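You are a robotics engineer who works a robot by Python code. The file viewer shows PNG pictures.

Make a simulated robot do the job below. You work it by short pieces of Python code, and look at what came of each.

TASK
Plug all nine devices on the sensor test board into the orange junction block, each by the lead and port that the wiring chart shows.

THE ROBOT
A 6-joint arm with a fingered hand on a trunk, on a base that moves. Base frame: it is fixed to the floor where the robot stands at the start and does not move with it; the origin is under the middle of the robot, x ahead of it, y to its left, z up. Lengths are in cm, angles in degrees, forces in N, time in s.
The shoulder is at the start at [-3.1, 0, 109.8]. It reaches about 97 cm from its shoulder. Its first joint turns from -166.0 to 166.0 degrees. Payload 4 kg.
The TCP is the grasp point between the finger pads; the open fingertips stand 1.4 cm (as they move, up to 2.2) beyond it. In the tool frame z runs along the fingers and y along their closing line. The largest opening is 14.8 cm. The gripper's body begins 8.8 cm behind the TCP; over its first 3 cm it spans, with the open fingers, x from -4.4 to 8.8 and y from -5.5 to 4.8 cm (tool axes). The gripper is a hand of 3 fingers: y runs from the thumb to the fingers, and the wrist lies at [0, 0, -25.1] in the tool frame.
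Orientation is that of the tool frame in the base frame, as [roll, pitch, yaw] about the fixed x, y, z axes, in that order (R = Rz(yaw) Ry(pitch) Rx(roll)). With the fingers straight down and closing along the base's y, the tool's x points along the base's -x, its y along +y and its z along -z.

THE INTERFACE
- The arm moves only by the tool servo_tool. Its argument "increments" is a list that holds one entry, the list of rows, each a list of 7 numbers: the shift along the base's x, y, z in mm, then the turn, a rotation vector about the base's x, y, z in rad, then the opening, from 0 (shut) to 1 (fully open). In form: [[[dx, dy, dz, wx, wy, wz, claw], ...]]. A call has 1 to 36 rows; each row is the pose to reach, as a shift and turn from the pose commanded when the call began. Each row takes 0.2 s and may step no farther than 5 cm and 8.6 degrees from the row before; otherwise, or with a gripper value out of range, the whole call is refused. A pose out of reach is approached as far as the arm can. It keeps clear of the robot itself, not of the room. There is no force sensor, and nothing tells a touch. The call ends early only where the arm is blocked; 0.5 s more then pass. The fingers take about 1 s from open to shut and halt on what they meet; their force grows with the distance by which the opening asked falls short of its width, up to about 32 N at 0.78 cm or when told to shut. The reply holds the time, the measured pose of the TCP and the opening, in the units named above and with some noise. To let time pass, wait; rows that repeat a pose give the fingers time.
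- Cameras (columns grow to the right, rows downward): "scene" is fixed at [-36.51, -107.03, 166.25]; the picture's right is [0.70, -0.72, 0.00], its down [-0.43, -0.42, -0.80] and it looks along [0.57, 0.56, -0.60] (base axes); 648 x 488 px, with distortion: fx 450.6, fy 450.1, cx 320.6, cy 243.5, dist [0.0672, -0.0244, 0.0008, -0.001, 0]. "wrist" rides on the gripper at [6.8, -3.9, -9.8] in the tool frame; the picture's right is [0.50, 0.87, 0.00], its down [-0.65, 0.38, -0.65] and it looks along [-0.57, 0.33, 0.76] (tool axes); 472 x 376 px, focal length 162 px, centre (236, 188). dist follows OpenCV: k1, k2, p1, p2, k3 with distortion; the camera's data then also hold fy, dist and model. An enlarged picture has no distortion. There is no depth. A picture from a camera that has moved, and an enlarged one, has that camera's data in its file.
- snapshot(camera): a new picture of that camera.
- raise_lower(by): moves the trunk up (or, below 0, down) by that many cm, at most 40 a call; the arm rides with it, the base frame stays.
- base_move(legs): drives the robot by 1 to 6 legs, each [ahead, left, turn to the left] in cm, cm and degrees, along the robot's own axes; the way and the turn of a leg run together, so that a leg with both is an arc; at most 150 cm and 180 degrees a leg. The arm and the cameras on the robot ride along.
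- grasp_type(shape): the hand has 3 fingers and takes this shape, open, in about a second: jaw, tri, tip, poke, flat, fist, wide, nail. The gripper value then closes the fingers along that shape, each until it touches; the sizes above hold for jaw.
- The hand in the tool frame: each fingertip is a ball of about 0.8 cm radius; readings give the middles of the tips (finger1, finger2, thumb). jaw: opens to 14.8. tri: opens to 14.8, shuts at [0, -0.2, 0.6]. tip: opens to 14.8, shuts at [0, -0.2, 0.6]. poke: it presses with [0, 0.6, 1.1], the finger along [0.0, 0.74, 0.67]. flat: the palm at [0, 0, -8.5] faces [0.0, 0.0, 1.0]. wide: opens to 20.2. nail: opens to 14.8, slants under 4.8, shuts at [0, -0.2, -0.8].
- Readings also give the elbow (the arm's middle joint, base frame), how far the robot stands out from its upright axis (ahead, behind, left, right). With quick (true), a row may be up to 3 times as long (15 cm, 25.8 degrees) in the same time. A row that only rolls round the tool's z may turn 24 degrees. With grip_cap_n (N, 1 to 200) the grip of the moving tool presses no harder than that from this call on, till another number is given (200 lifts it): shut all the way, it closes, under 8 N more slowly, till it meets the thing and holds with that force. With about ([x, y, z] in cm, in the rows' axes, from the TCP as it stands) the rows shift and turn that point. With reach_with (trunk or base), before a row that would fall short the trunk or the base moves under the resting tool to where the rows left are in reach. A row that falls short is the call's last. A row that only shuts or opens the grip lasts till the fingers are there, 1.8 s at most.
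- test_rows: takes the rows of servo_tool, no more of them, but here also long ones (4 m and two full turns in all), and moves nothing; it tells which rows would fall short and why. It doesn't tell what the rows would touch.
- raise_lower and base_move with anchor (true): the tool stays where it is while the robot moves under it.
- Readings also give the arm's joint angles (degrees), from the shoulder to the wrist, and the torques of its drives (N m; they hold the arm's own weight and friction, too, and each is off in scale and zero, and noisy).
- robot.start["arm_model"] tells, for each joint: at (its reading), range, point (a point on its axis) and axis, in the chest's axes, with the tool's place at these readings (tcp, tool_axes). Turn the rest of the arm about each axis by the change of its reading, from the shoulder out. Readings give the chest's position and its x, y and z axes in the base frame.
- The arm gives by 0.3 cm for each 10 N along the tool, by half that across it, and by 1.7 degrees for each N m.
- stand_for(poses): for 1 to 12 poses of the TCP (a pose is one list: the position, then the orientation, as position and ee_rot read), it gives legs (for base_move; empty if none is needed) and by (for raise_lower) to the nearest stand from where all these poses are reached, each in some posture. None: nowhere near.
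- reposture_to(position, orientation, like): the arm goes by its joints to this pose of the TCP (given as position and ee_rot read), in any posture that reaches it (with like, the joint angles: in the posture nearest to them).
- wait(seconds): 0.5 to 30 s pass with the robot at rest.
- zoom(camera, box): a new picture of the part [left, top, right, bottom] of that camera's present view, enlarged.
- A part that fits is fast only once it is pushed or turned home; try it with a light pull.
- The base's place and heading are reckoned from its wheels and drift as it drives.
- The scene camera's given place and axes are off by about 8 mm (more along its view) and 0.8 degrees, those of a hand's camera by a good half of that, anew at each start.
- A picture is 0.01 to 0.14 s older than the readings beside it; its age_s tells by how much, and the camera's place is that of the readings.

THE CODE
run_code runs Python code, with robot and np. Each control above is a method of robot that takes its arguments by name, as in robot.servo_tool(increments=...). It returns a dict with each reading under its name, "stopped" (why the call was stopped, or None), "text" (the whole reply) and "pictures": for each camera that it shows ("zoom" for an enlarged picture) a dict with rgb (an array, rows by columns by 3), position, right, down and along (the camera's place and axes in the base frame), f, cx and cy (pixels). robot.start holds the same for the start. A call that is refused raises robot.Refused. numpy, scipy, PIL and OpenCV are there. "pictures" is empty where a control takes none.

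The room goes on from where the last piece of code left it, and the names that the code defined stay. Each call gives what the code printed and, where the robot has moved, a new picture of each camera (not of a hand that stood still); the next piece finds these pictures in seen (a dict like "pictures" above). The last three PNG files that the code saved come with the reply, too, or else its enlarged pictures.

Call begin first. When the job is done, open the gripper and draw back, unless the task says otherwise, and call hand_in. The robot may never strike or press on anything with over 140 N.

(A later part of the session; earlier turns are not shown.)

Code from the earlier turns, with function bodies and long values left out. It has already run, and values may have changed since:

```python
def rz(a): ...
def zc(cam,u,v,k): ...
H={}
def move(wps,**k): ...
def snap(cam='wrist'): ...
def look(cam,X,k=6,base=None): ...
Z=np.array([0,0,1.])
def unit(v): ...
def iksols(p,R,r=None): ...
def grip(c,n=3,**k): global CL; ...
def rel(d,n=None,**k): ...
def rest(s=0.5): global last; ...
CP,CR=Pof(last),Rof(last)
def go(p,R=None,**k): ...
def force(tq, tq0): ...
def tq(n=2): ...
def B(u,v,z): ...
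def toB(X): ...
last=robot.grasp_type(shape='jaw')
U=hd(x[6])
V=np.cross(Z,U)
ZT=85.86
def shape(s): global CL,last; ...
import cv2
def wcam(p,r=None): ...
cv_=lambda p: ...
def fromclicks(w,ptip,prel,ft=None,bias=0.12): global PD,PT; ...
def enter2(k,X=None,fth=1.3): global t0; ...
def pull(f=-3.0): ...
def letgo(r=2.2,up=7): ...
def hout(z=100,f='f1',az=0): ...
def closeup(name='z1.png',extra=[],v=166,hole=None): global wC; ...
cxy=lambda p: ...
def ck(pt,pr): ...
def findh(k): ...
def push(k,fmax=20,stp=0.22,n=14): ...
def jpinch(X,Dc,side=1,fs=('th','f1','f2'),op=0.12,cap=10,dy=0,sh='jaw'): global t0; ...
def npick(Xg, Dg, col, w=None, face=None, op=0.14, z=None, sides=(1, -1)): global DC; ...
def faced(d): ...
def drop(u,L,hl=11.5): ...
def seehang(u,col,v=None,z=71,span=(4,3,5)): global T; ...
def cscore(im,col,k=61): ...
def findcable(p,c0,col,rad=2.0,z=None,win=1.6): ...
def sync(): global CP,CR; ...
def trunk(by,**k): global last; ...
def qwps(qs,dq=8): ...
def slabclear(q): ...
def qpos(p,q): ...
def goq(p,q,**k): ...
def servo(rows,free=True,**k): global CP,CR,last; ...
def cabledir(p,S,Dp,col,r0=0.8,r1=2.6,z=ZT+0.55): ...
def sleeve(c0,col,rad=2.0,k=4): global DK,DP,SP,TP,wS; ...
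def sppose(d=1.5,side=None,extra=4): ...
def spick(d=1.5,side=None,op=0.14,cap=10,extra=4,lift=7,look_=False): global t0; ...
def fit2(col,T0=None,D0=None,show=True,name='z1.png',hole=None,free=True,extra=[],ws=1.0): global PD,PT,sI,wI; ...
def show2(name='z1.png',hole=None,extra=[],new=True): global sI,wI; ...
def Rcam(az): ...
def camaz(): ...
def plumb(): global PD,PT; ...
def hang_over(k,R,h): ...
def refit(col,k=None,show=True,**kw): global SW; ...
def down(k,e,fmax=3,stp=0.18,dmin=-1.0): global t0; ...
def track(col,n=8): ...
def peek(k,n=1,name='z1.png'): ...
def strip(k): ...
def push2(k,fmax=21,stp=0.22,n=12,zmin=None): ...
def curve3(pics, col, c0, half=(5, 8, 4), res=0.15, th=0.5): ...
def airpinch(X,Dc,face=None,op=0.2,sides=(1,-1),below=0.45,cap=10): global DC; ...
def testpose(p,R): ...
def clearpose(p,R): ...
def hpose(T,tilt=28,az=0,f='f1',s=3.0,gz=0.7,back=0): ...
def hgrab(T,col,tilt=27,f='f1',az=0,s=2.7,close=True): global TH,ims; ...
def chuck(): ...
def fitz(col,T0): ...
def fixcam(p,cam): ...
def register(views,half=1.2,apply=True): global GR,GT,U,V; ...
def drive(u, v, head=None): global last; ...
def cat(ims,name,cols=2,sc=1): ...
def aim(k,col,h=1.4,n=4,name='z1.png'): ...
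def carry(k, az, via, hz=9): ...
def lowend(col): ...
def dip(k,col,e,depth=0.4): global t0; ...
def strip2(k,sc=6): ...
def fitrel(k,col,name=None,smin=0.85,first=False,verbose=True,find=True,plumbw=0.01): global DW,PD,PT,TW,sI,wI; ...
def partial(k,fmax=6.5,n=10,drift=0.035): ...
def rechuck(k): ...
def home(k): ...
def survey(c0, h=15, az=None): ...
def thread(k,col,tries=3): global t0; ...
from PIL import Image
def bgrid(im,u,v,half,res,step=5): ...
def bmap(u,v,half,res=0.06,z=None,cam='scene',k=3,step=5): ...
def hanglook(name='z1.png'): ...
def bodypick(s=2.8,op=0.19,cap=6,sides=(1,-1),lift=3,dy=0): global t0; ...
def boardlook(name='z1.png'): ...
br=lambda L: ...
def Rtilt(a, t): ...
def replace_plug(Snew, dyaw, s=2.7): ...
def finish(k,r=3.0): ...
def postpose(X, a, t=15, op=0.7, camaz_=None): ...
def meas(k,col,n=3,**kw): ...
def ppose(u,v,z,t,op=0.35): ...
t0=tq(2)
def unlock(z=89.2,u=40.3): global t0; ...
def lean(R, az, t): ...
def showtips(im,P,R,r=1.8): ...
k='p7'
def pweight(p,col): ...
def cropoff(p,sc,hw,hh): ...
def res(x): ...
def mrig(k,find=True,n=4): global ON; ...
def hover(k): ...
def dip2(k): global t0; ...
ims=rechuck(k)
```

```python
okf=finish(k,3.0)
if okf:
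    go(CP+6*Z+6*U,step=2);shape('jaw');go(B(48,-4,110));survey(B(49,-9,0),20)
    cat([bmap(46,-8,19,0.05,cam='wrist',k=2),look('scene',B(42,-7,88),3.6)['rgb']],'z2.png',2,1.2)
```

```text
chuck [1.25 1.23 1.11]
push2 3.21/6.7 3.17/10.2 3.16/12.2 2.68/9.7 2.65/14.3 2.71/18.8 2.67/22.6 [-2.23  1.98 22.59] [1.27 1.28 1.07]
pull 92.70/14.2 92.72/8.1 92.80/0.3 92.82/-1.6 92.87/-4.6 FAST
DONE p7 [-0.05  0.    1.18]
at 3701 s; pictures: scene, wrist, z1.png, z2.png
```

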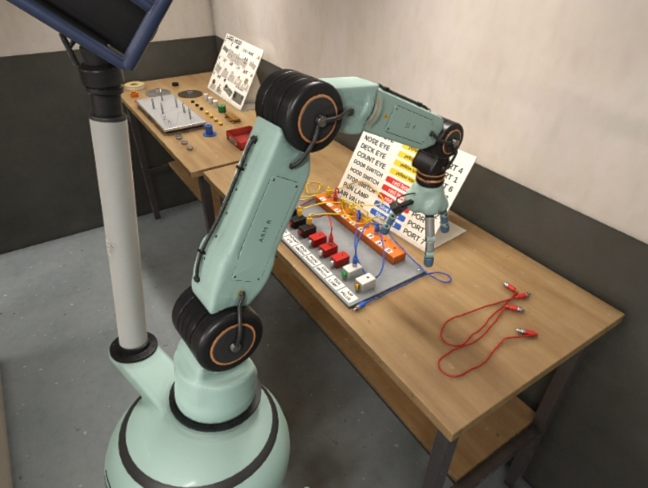

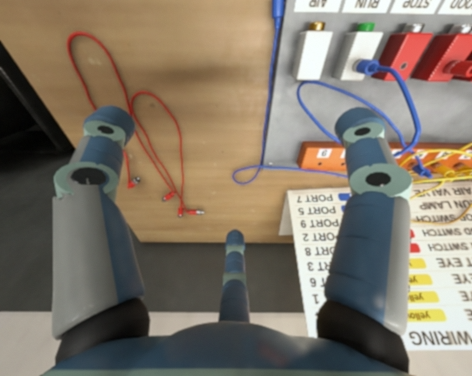

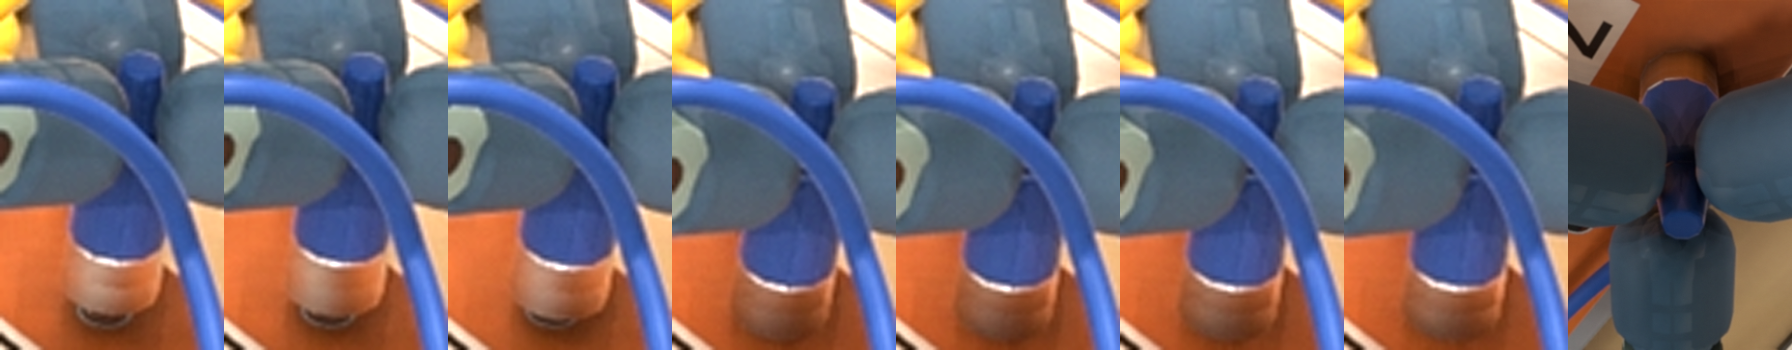

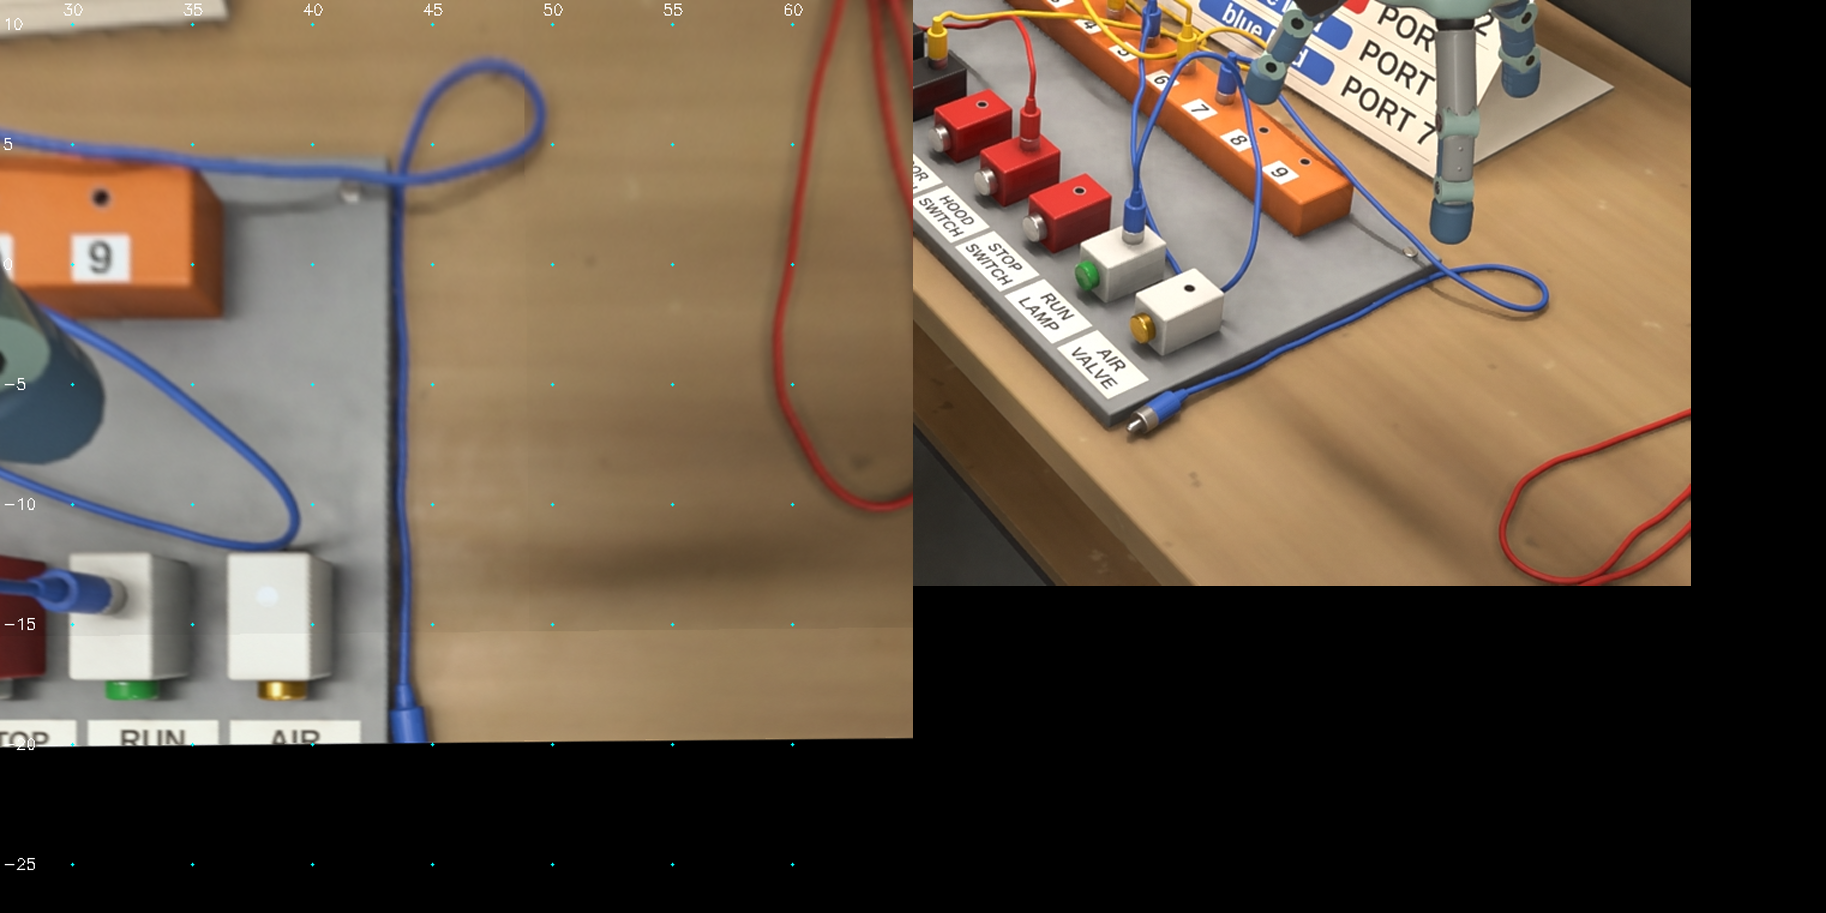

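```python
survey(B(48,4,0),14)
w=wcam(look('wrist',B(46.5,5,ZT+0.5),3));s=look('scene',B(46.5,5,87),6)
C3=curve3([w,s],'b',B(46.5,5,88),half=(4,4.5,2.2),res=0.1);c=np.array([toB(x) for x in C3]);print(c[np.argsort(np.arctan2(c[:,1]-5.5,c[:,0]-47))].round(1).tolist())
cat([cv2.resize(w['rgb'],None,fx=1.3,fy=1.3),s['rgb']],'z1.png')
```

```text
[[44.0, 4.8, 86.0], [43.7, 3.7, 86.2], [42.9, 2.1, 88.2], [43.7, 2.6, 86.2], [43.4, 2.3, 87.7], [44.0, 2.6, 87.1], [43.9, 2.0, 88.1], [43.6, 1.1, 86.1], [44.8, 2.4, 87.6], [44.1, 1.0, 89.2], [44.2, 0.6, 89.7], [45.5, 2.7, 87.5], [45.8, 2.5, 88.2], [46.4, 3.1, 87.2], [46.5, 2.6, 88.9], [47.2, 3.4, 87.0], [47.3, 2.7, 89.5], [47.6, 3.7, 86.8], [48.1, 3.0, 89.9], [48.1, 3.8, 86.8], [48.8, 3.6, 90.0], [48.5, 4.2, 86.6], [49.0, 4.6, 86.6], [49.2, 4.4, 89.5], [49.2, 5.0, 86.4], [49.3, 5.4, 88.7], [49.5, 5.6, 86.4], [49.2, 6.3, 87.8], [49.4, 6.5, 86.3], [49.0, 7.1, 86.7], [49.0, 7.4, 86.0], [48.2, 7.9, 86.2], [47.3, 8.2, 86.1], [46.4, 8.0, 86.0], [45.6, 7.5, 86.0], [44.9, 6.8, 86.0], [44.4, 5.8, 86.1]]
at 3703 s; pictures: scene, wrist, z1.png
```

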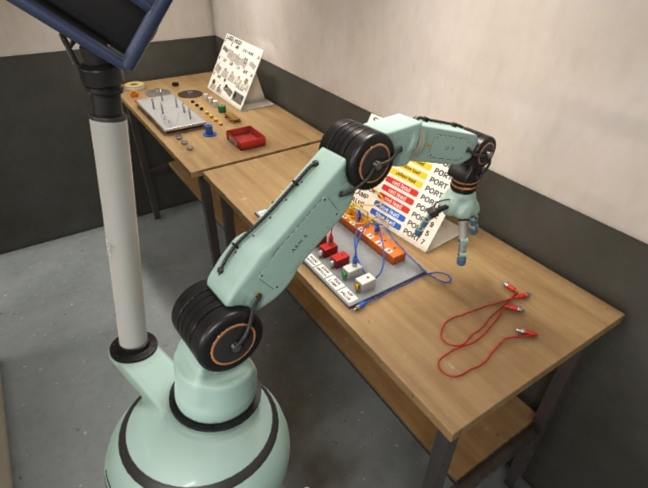

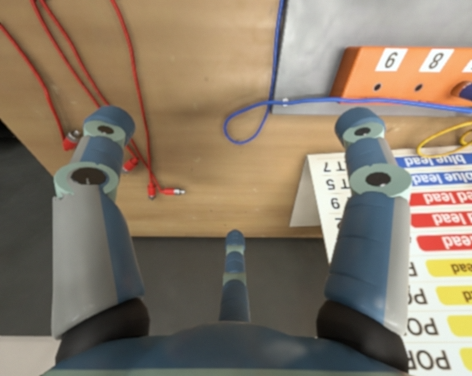

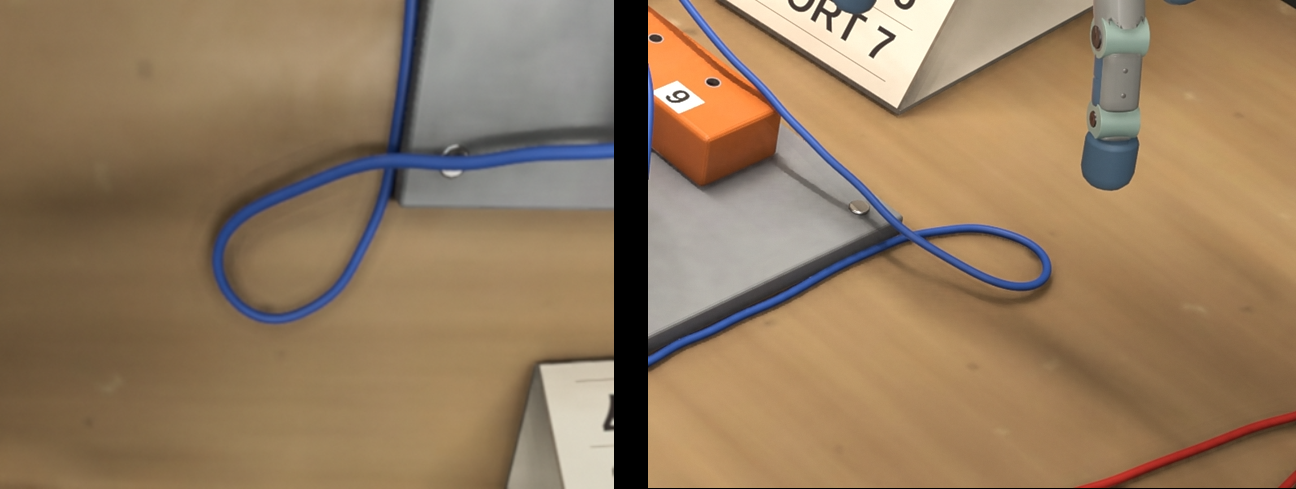

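```python
Dg=-0.93*U-0.37*V
X=npick(B(46.6,8.1,ZT),Dg,'b',w=w,face=rz(40)@Dg,op=0.13);print(toB(X))
Rs=CR.copy();ims=[]
for (u,v,a_) in [(50,9,15),(53,10,32)]:
    go(B(u,v,87.6),rz(a_)@Rs,step=0.8,astep=3,free=False);rest();ims.append(look('scene',B(50,-6,87),3.2)['rgb'])
cat(ims,'z1.png',2,1.3)
```

```text
cable [ 58.27 -65.12  86.06] [-0.06  1.    0.  ] sd 0.19 turn 45 (np.float64(58.850014982084836), -1, 'f1')
npinch f1 z 86.16 F 4.0 [0.94 1.63 0.87] 0.57
[46.64  7.96 86.06]
at 3719 s; pictures: scene, wrist, z1.png
```

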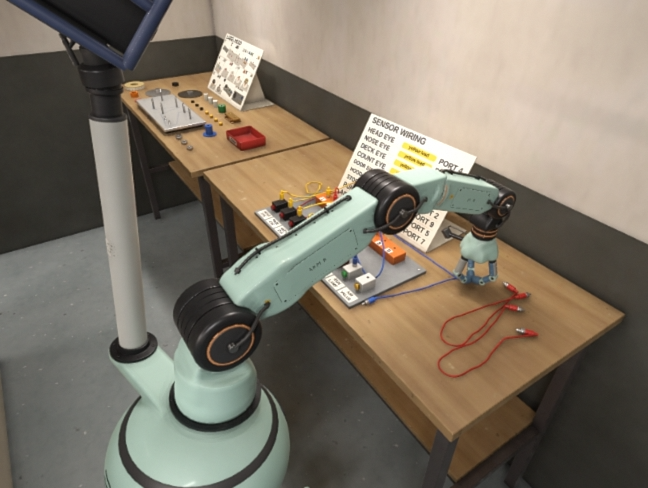

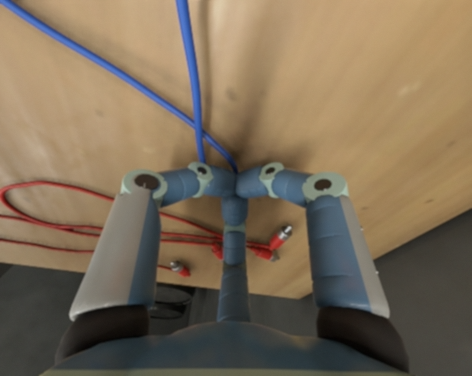

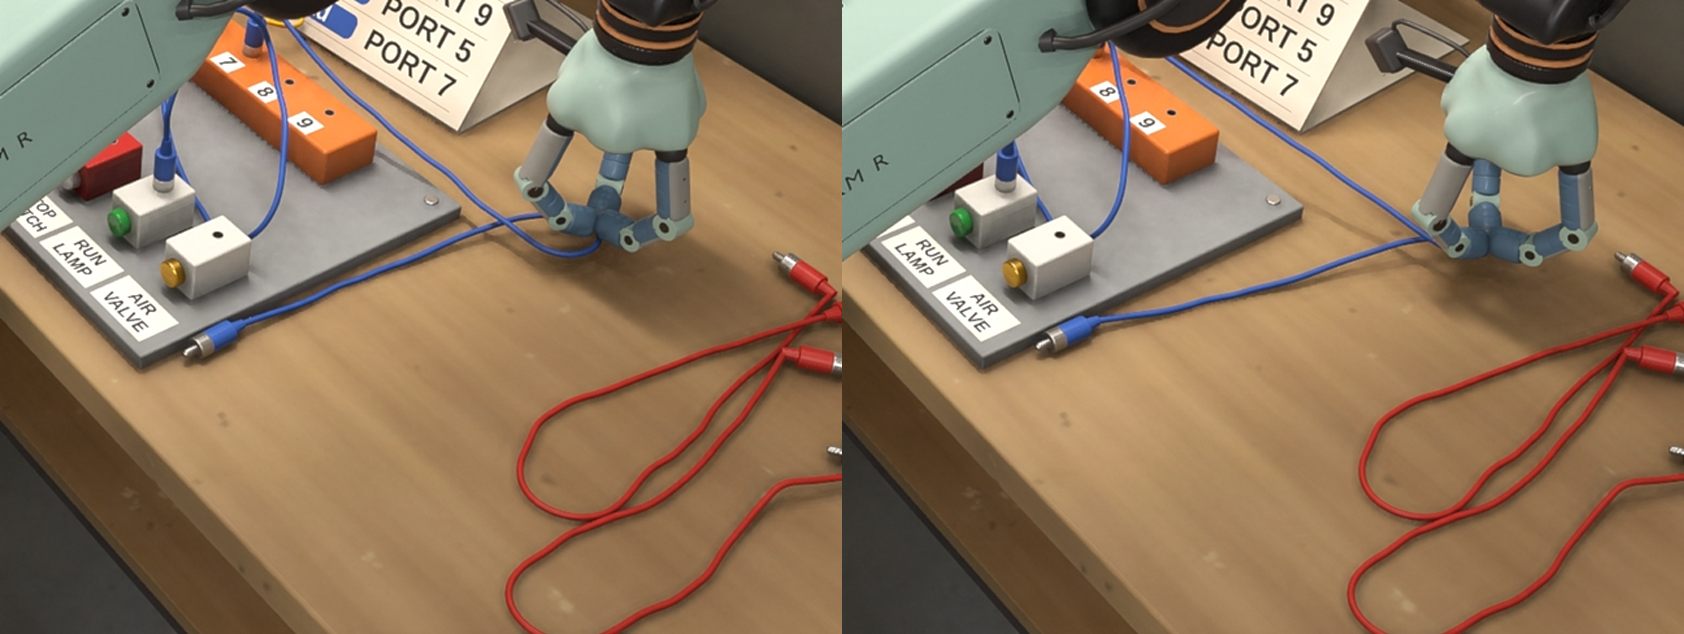

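```python
ims=[]
go(B(52.5,6,88),rz(60)@Rs,step=0.8,astep=3,free=False);rest();ims.append(look('scene',B(50,-6,87),3.2)['rgb'])
go(B(52.5,5,87),rz(75)@Rs,step=0.8,astep=3,free=False);rest();ims.append(look('scene',B(50,-6,87),3.2)['rgb'])
grip(0.2,n=3);rel([0,0,3],n=3,free=False);rel([0,0,8],n=3);rest();ims.append(look('scene',B(50,-6,87),3.2)['rgb'])
cat(ims,'z1.png',3,1)
```

```text
at 3728 s; pictures: scene, wrist, z1.png
```

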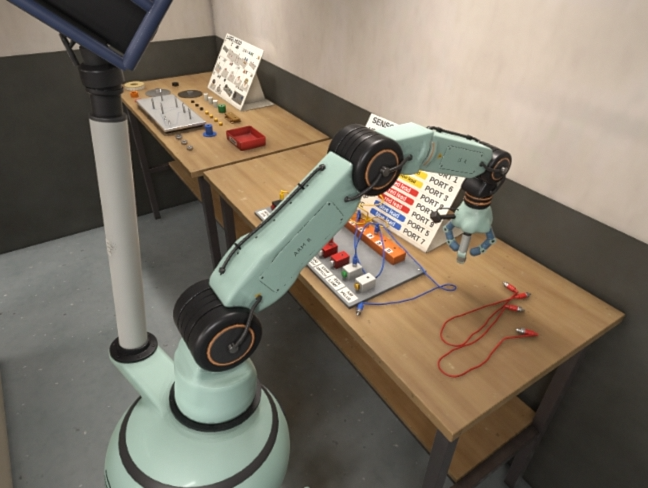

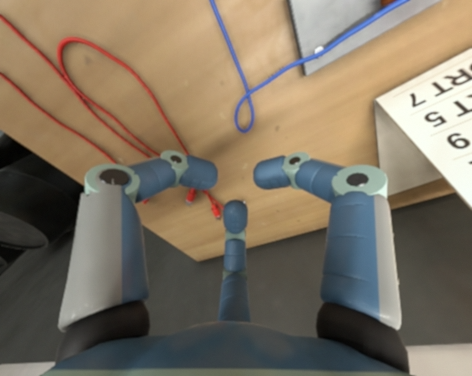

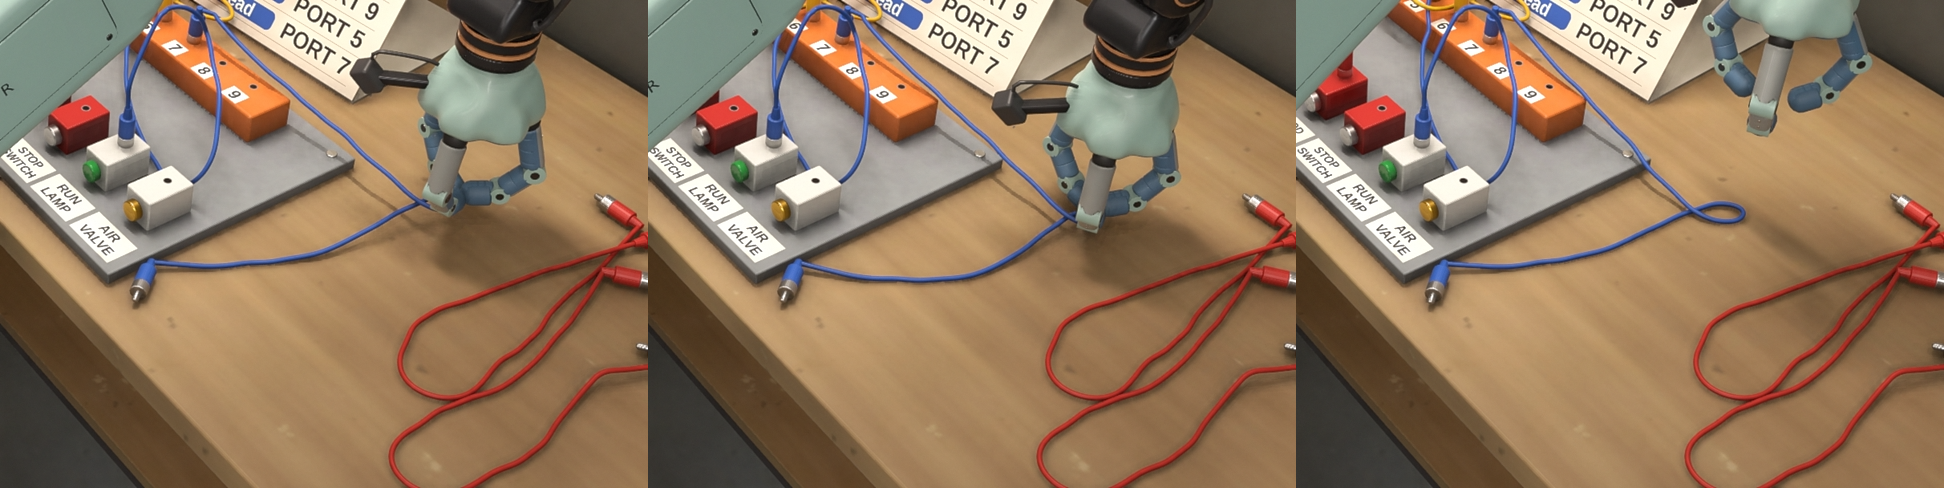

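```python
survey(B(50,-10,0),14);m=bmap(50,-10,13,0.05,cam='wrist',k=2);Image.fromarray(m).save('z2.png')
w=wcam(look('wrist',B(48.3,-10,ZT),3))
Dg=-V-0.4*U
X=npick(B(48.3,-10.5,ZT),Dg,'b',w=w,face=rz(60)@unit(Dg),op=0.13);print(toB(X))
Rs=CR.copy();ims=[]
for (u,v,z,a_) in [(52,-7,90,25),(55,-5,88.5,50)]:
    go(B(u,v,z),rz(a_)@Rs,step=0.8,astep=3,free=False);rest();ims.append(look('scene',B(52,-8,87),3.2)['rgb'])
cat(ims,'z1.png',2,1.3)
```

```text
cable [ 40.06 -62.27  86.06] [-0.84  0.54  0.  ] sd 0.11 turn 58 (np.float64(68.26939733334572), 1, 'f2')
npinch f2 z 85.96 F 2.7 [0.83 0.98 0.82] 0.18
[ 47.94 -10.43  86.06]
at 3749 s; pictures: scene, wrist, z2.png, z1.png
```

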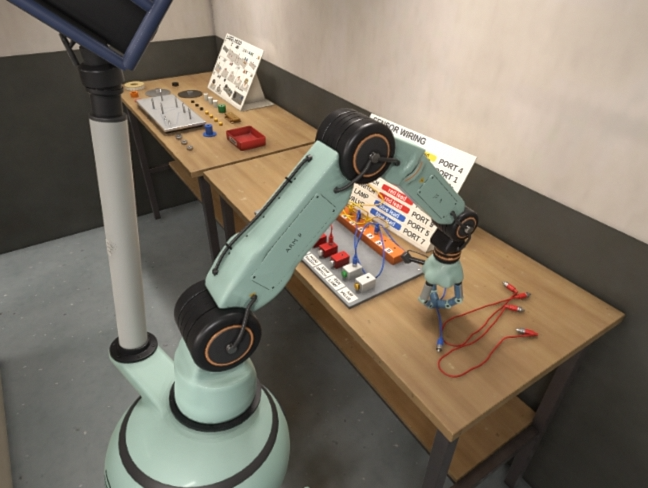

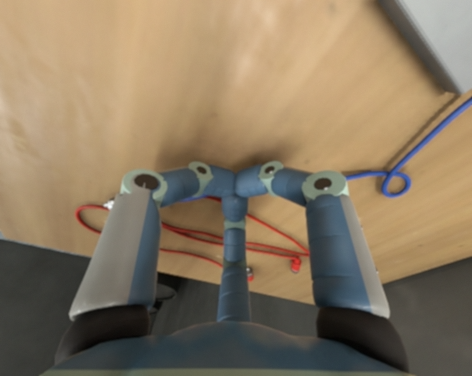

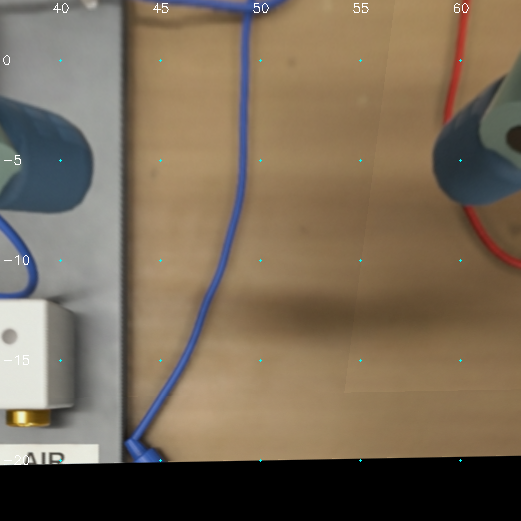

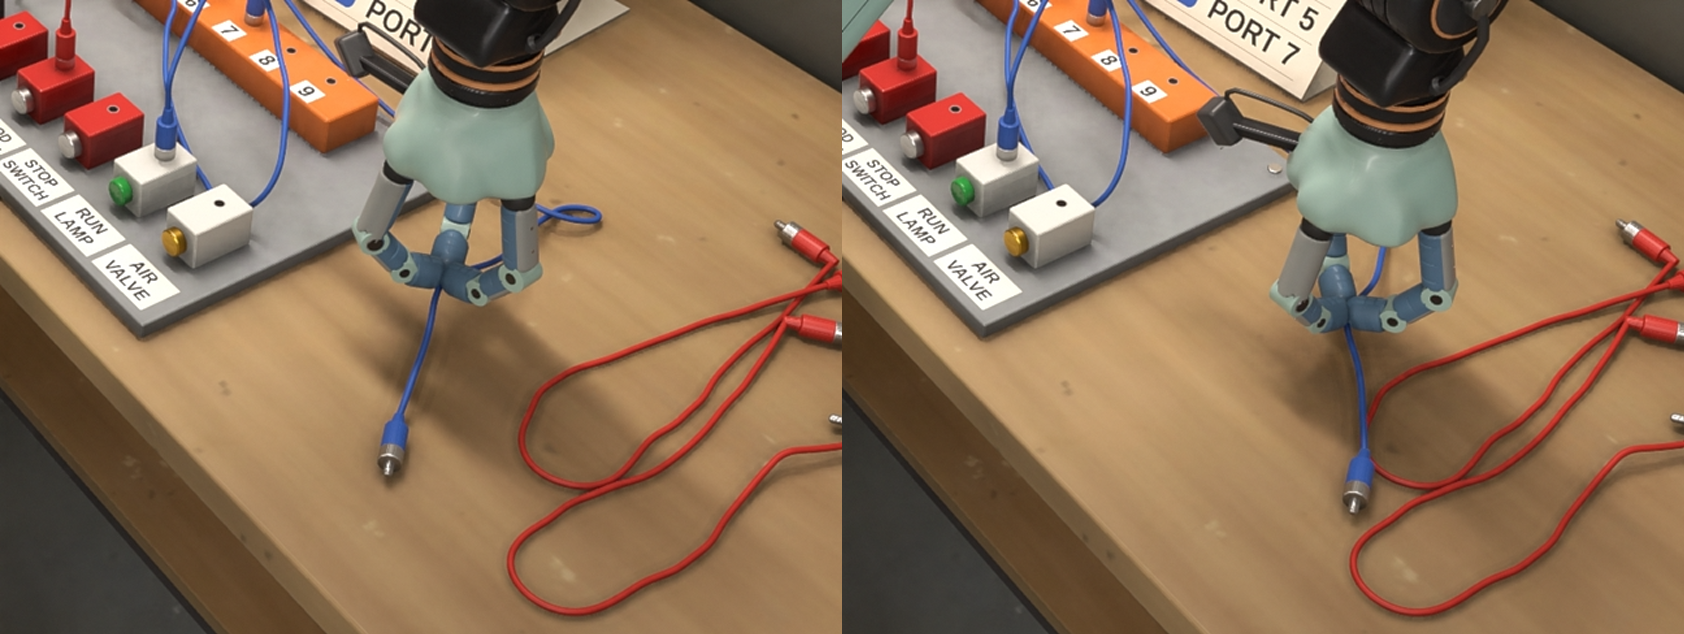

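```python
import inspect
print(toB(CP),camaz(),last['joint angles'])
a=look('scene',B(45,-4,88),2.2)['rgb'];b=snap()['rgb'];cat([a,b],'z1.png',2,1.4)
```

```text
[55.  -5.  88.5] 107.16644524914567 [16.2, 31.7, 0.0, 95.9, 3.8, 43.8, -6.0]
at 3749 s; pictures: z1.png
```

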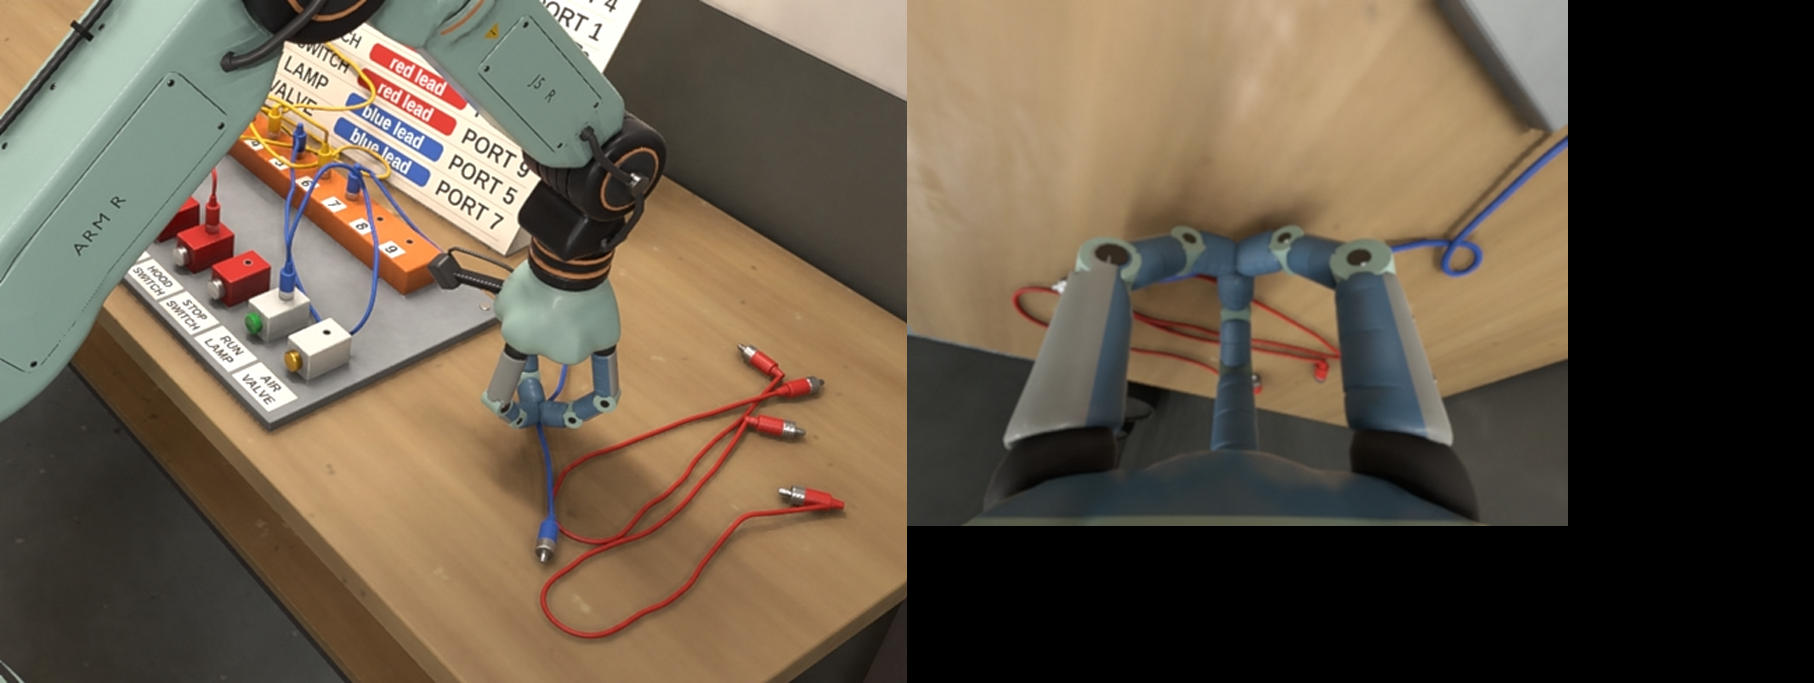

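```python
R0_=CR.copy();p0=CP.copy();p1=B(52.5,-7,87.2)
move([(p0+(p1-p0)*s,rz(-18*s)@R0_) for s in (0.33,0.66,1)],step=0.7,astep=5,free=False);rest()
a=look('scene',B(52,-6,88),3)['rgb'];b=snap()['rgb'];cat([a,b],'z1.png',2,1.4)
```

```text
at 3751 s; pictures: scene, wrist, z1.png
```

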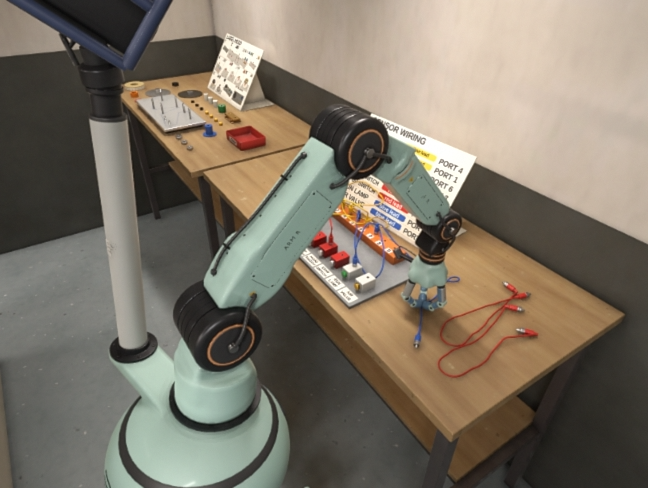

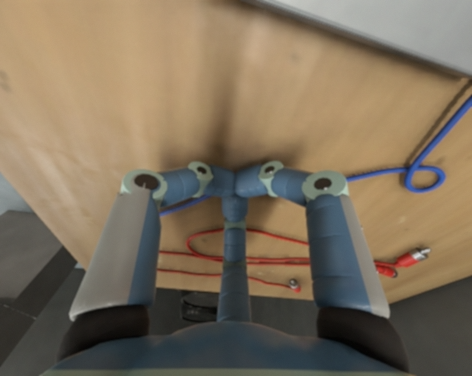

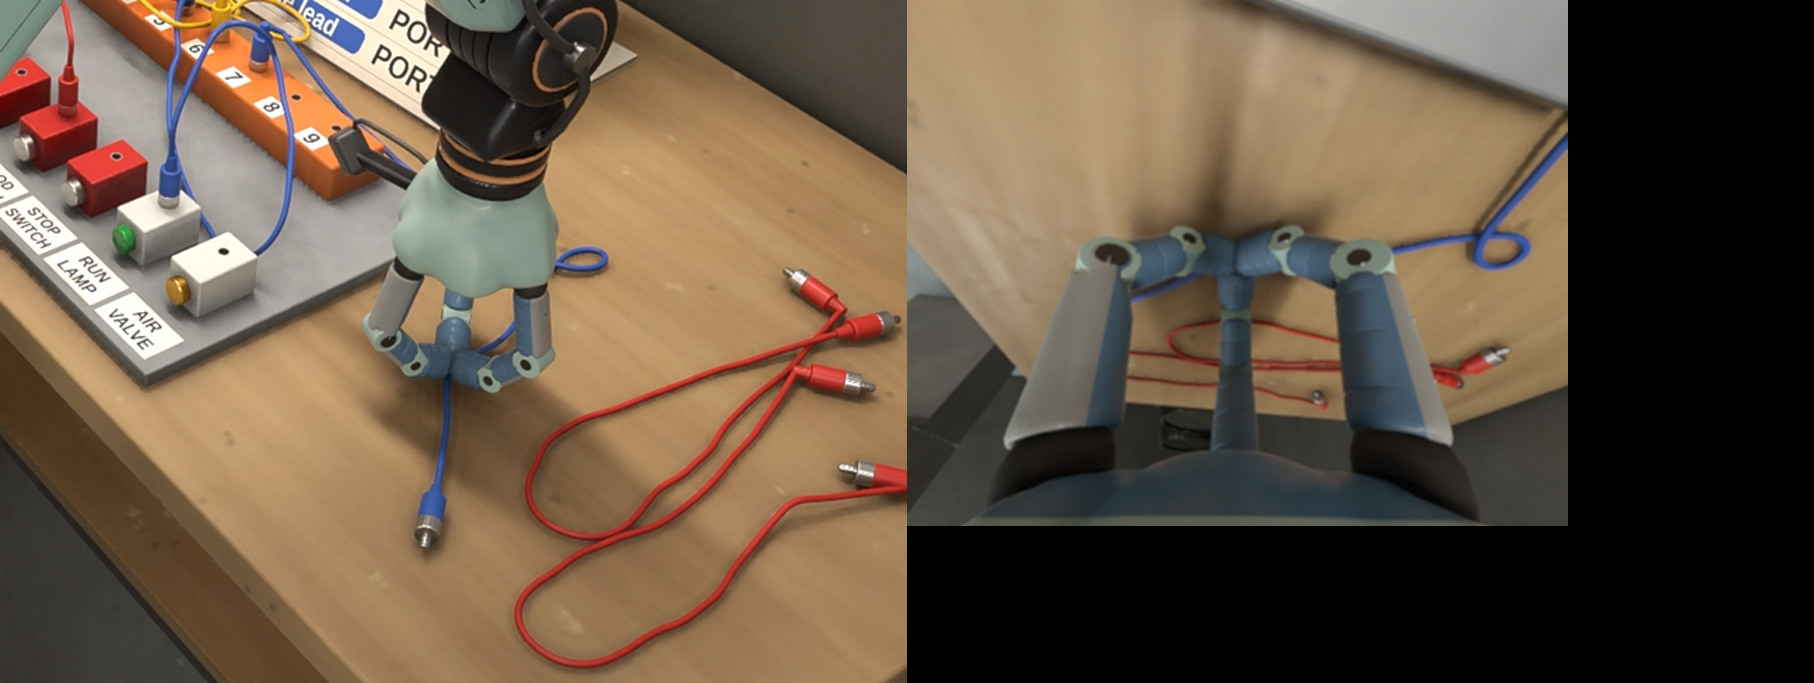

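```python
go(B(52.5,-7,86.6),step=0.3,free=False);grip(0.16,n=3);rel([0,0,3],n=3,free=False);rel([0,0,6],n=3);rest()
survey(B(54,-14,0),14)
a=bmap(54,-8,18,0.05);b=bmap(54,-12,12,0.035,cam='wrist');cat([a,b],'z1.png',2,1.0)
```

```text
at 3760 s; pictures: scene, wrist, z1.png
```

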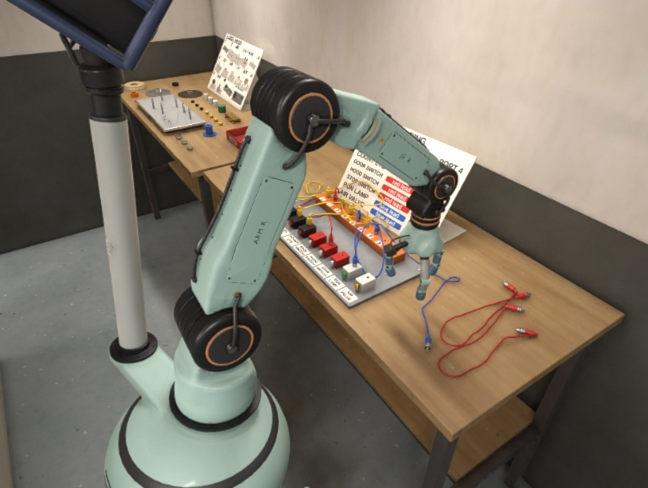

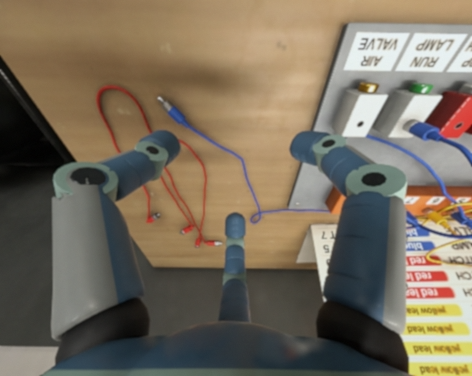

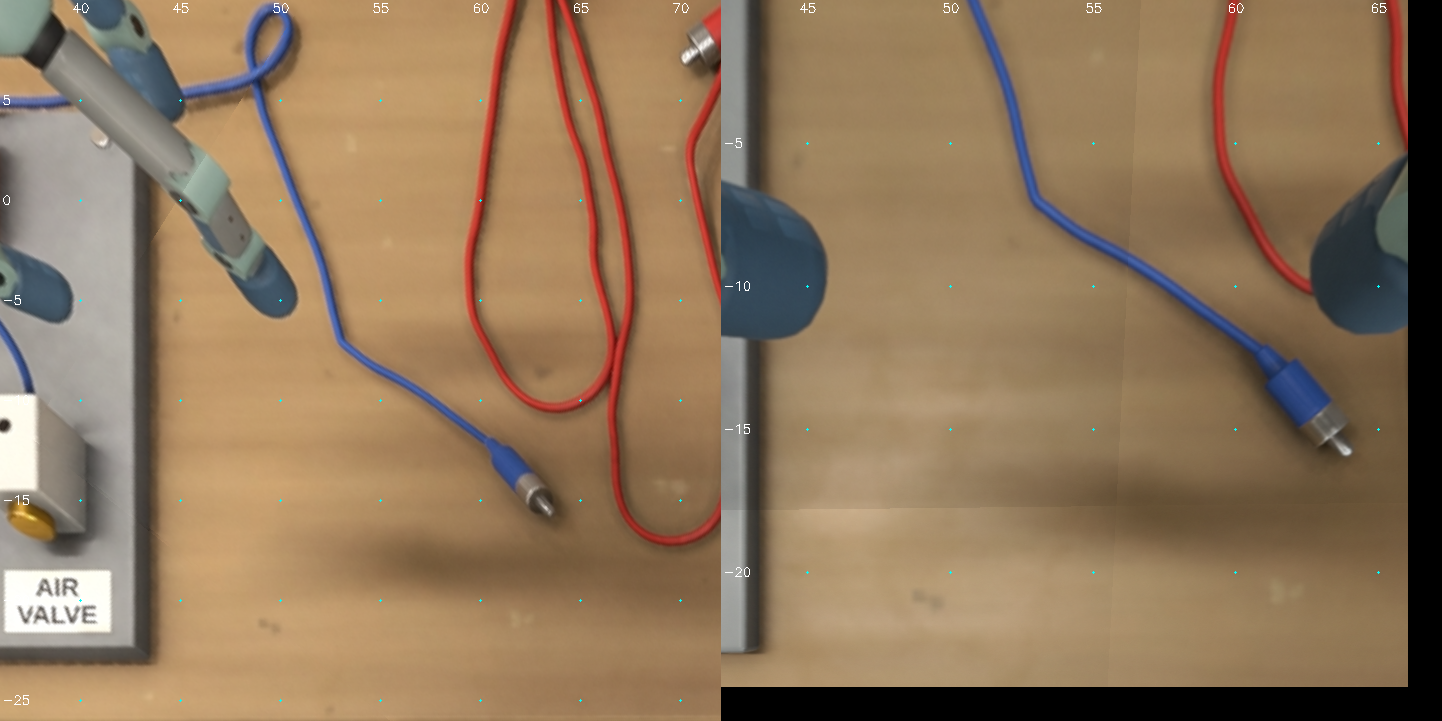

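```python
survey(B(60,-12,0),14);im=sleeve(B(62.3,-14,0),'b')
ims=[]
for side in (1,-1):
    P,R,ff=sppose(1.5,side,4);print(side,ff,iksols(P,R));ims.append(showtips(im.copy(),P,R))
cat(ims,'z1.png',2,1.8)
```

```text
plug tip [ 31.1  -76.57  86.56] dir -152 fit 0.88 cable dir 42 score 1.24 bend -14
1 th [  21.64   27.54    0.    110.27    5.85   34.03 -154.09]
-1 f1 [  21.96   28.09    0.    109.14    5.81   34.61 -102.33]
at 3761 s; pictures: scene, wrist, z1.png
```

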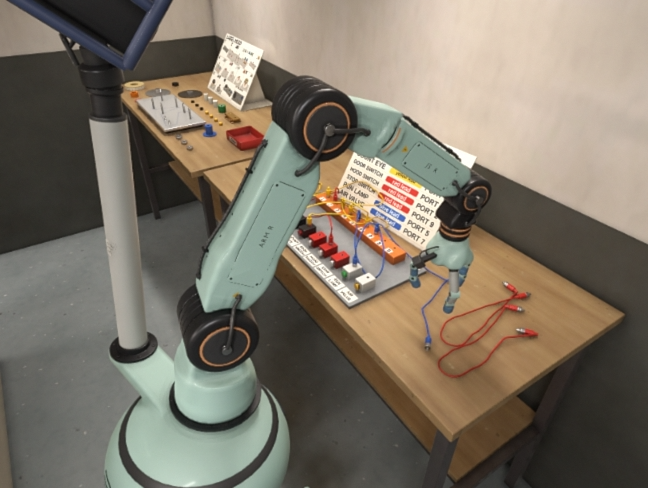

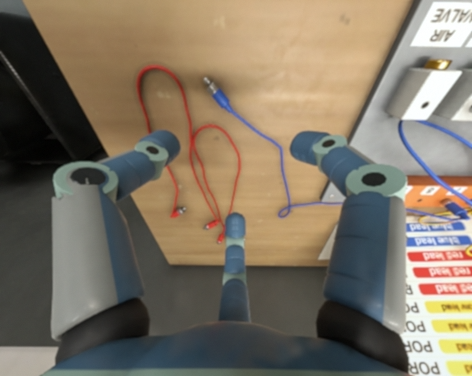

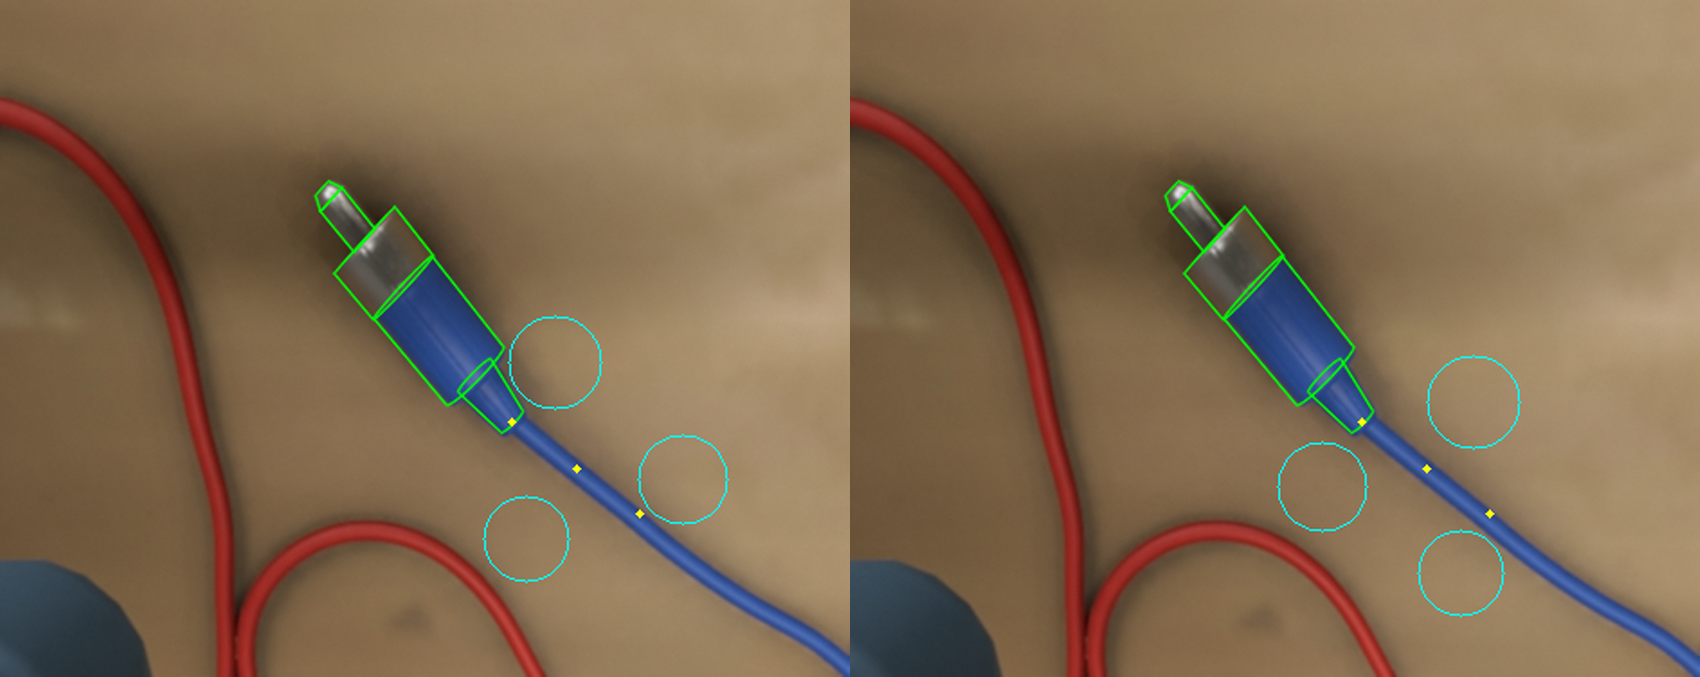

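```python
spick(1.5,-1,extra=4,lift=7);hanglook()
```

```text
spick f1 z 85.97 F 3.2 [1.   1.07 0.85] [0.81 0.76 0.74] 0.0 [22.5, 21.0, 0.0, 107.4, 5.1, 43.6, -101.6]
at 3777 s; pictures: scene, wrist, z1.png
```

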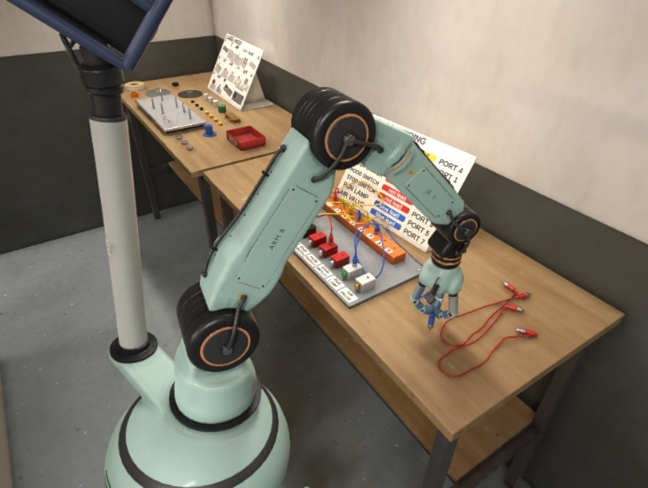

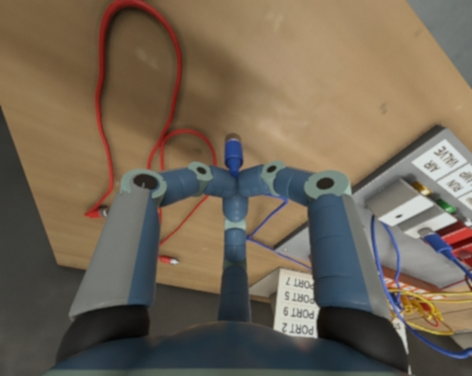

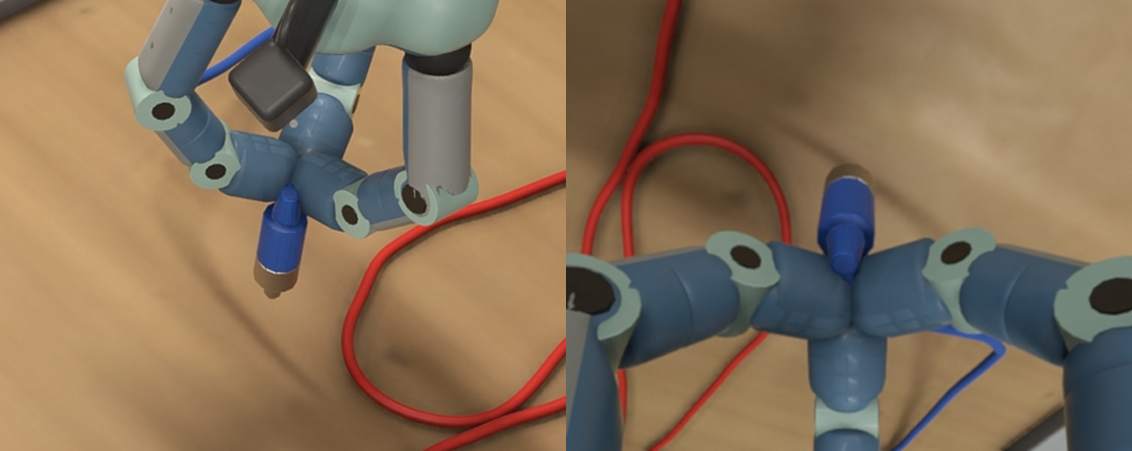

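```python
SW=np.array([1.25,-0.85,-0.45]);k='d9';print(H.keys(),toB(H[k]),camaz())
R=Rcam(107);a0=camaz();d=(107-a0+180)%360-180;print(d)
p0=CP.copy();p1=B(50,-13,100);p2=hang_over(k,R,5)+4*U
move([(p0+(p1-p0)*s,Rcam(a0+d*s)) for s in (0.25,0.5,0.75,1)]+[(p2,R)],step=1.5,astep=7);rest(1)
a=look('scene',B(38,-8,93),3)['rgb'];b=snap()['rgb'];cat([a,b],'z1.png',2,1.4)
```

```text
dict_keys(['d1', 'p1', 'd2', 'p2', 'd3', 'p3', 'd4', 'p4', 'd5', 'p5', 'd6', 'p6', 'd7', 'p7', 'd8', 'p8', 'd9', 'p9']) [ 39.58 -14.3   90.01] -164.4396455353193
-88.5603544646807
at 3788 s; pictures: scene, wrist, z1.png
```

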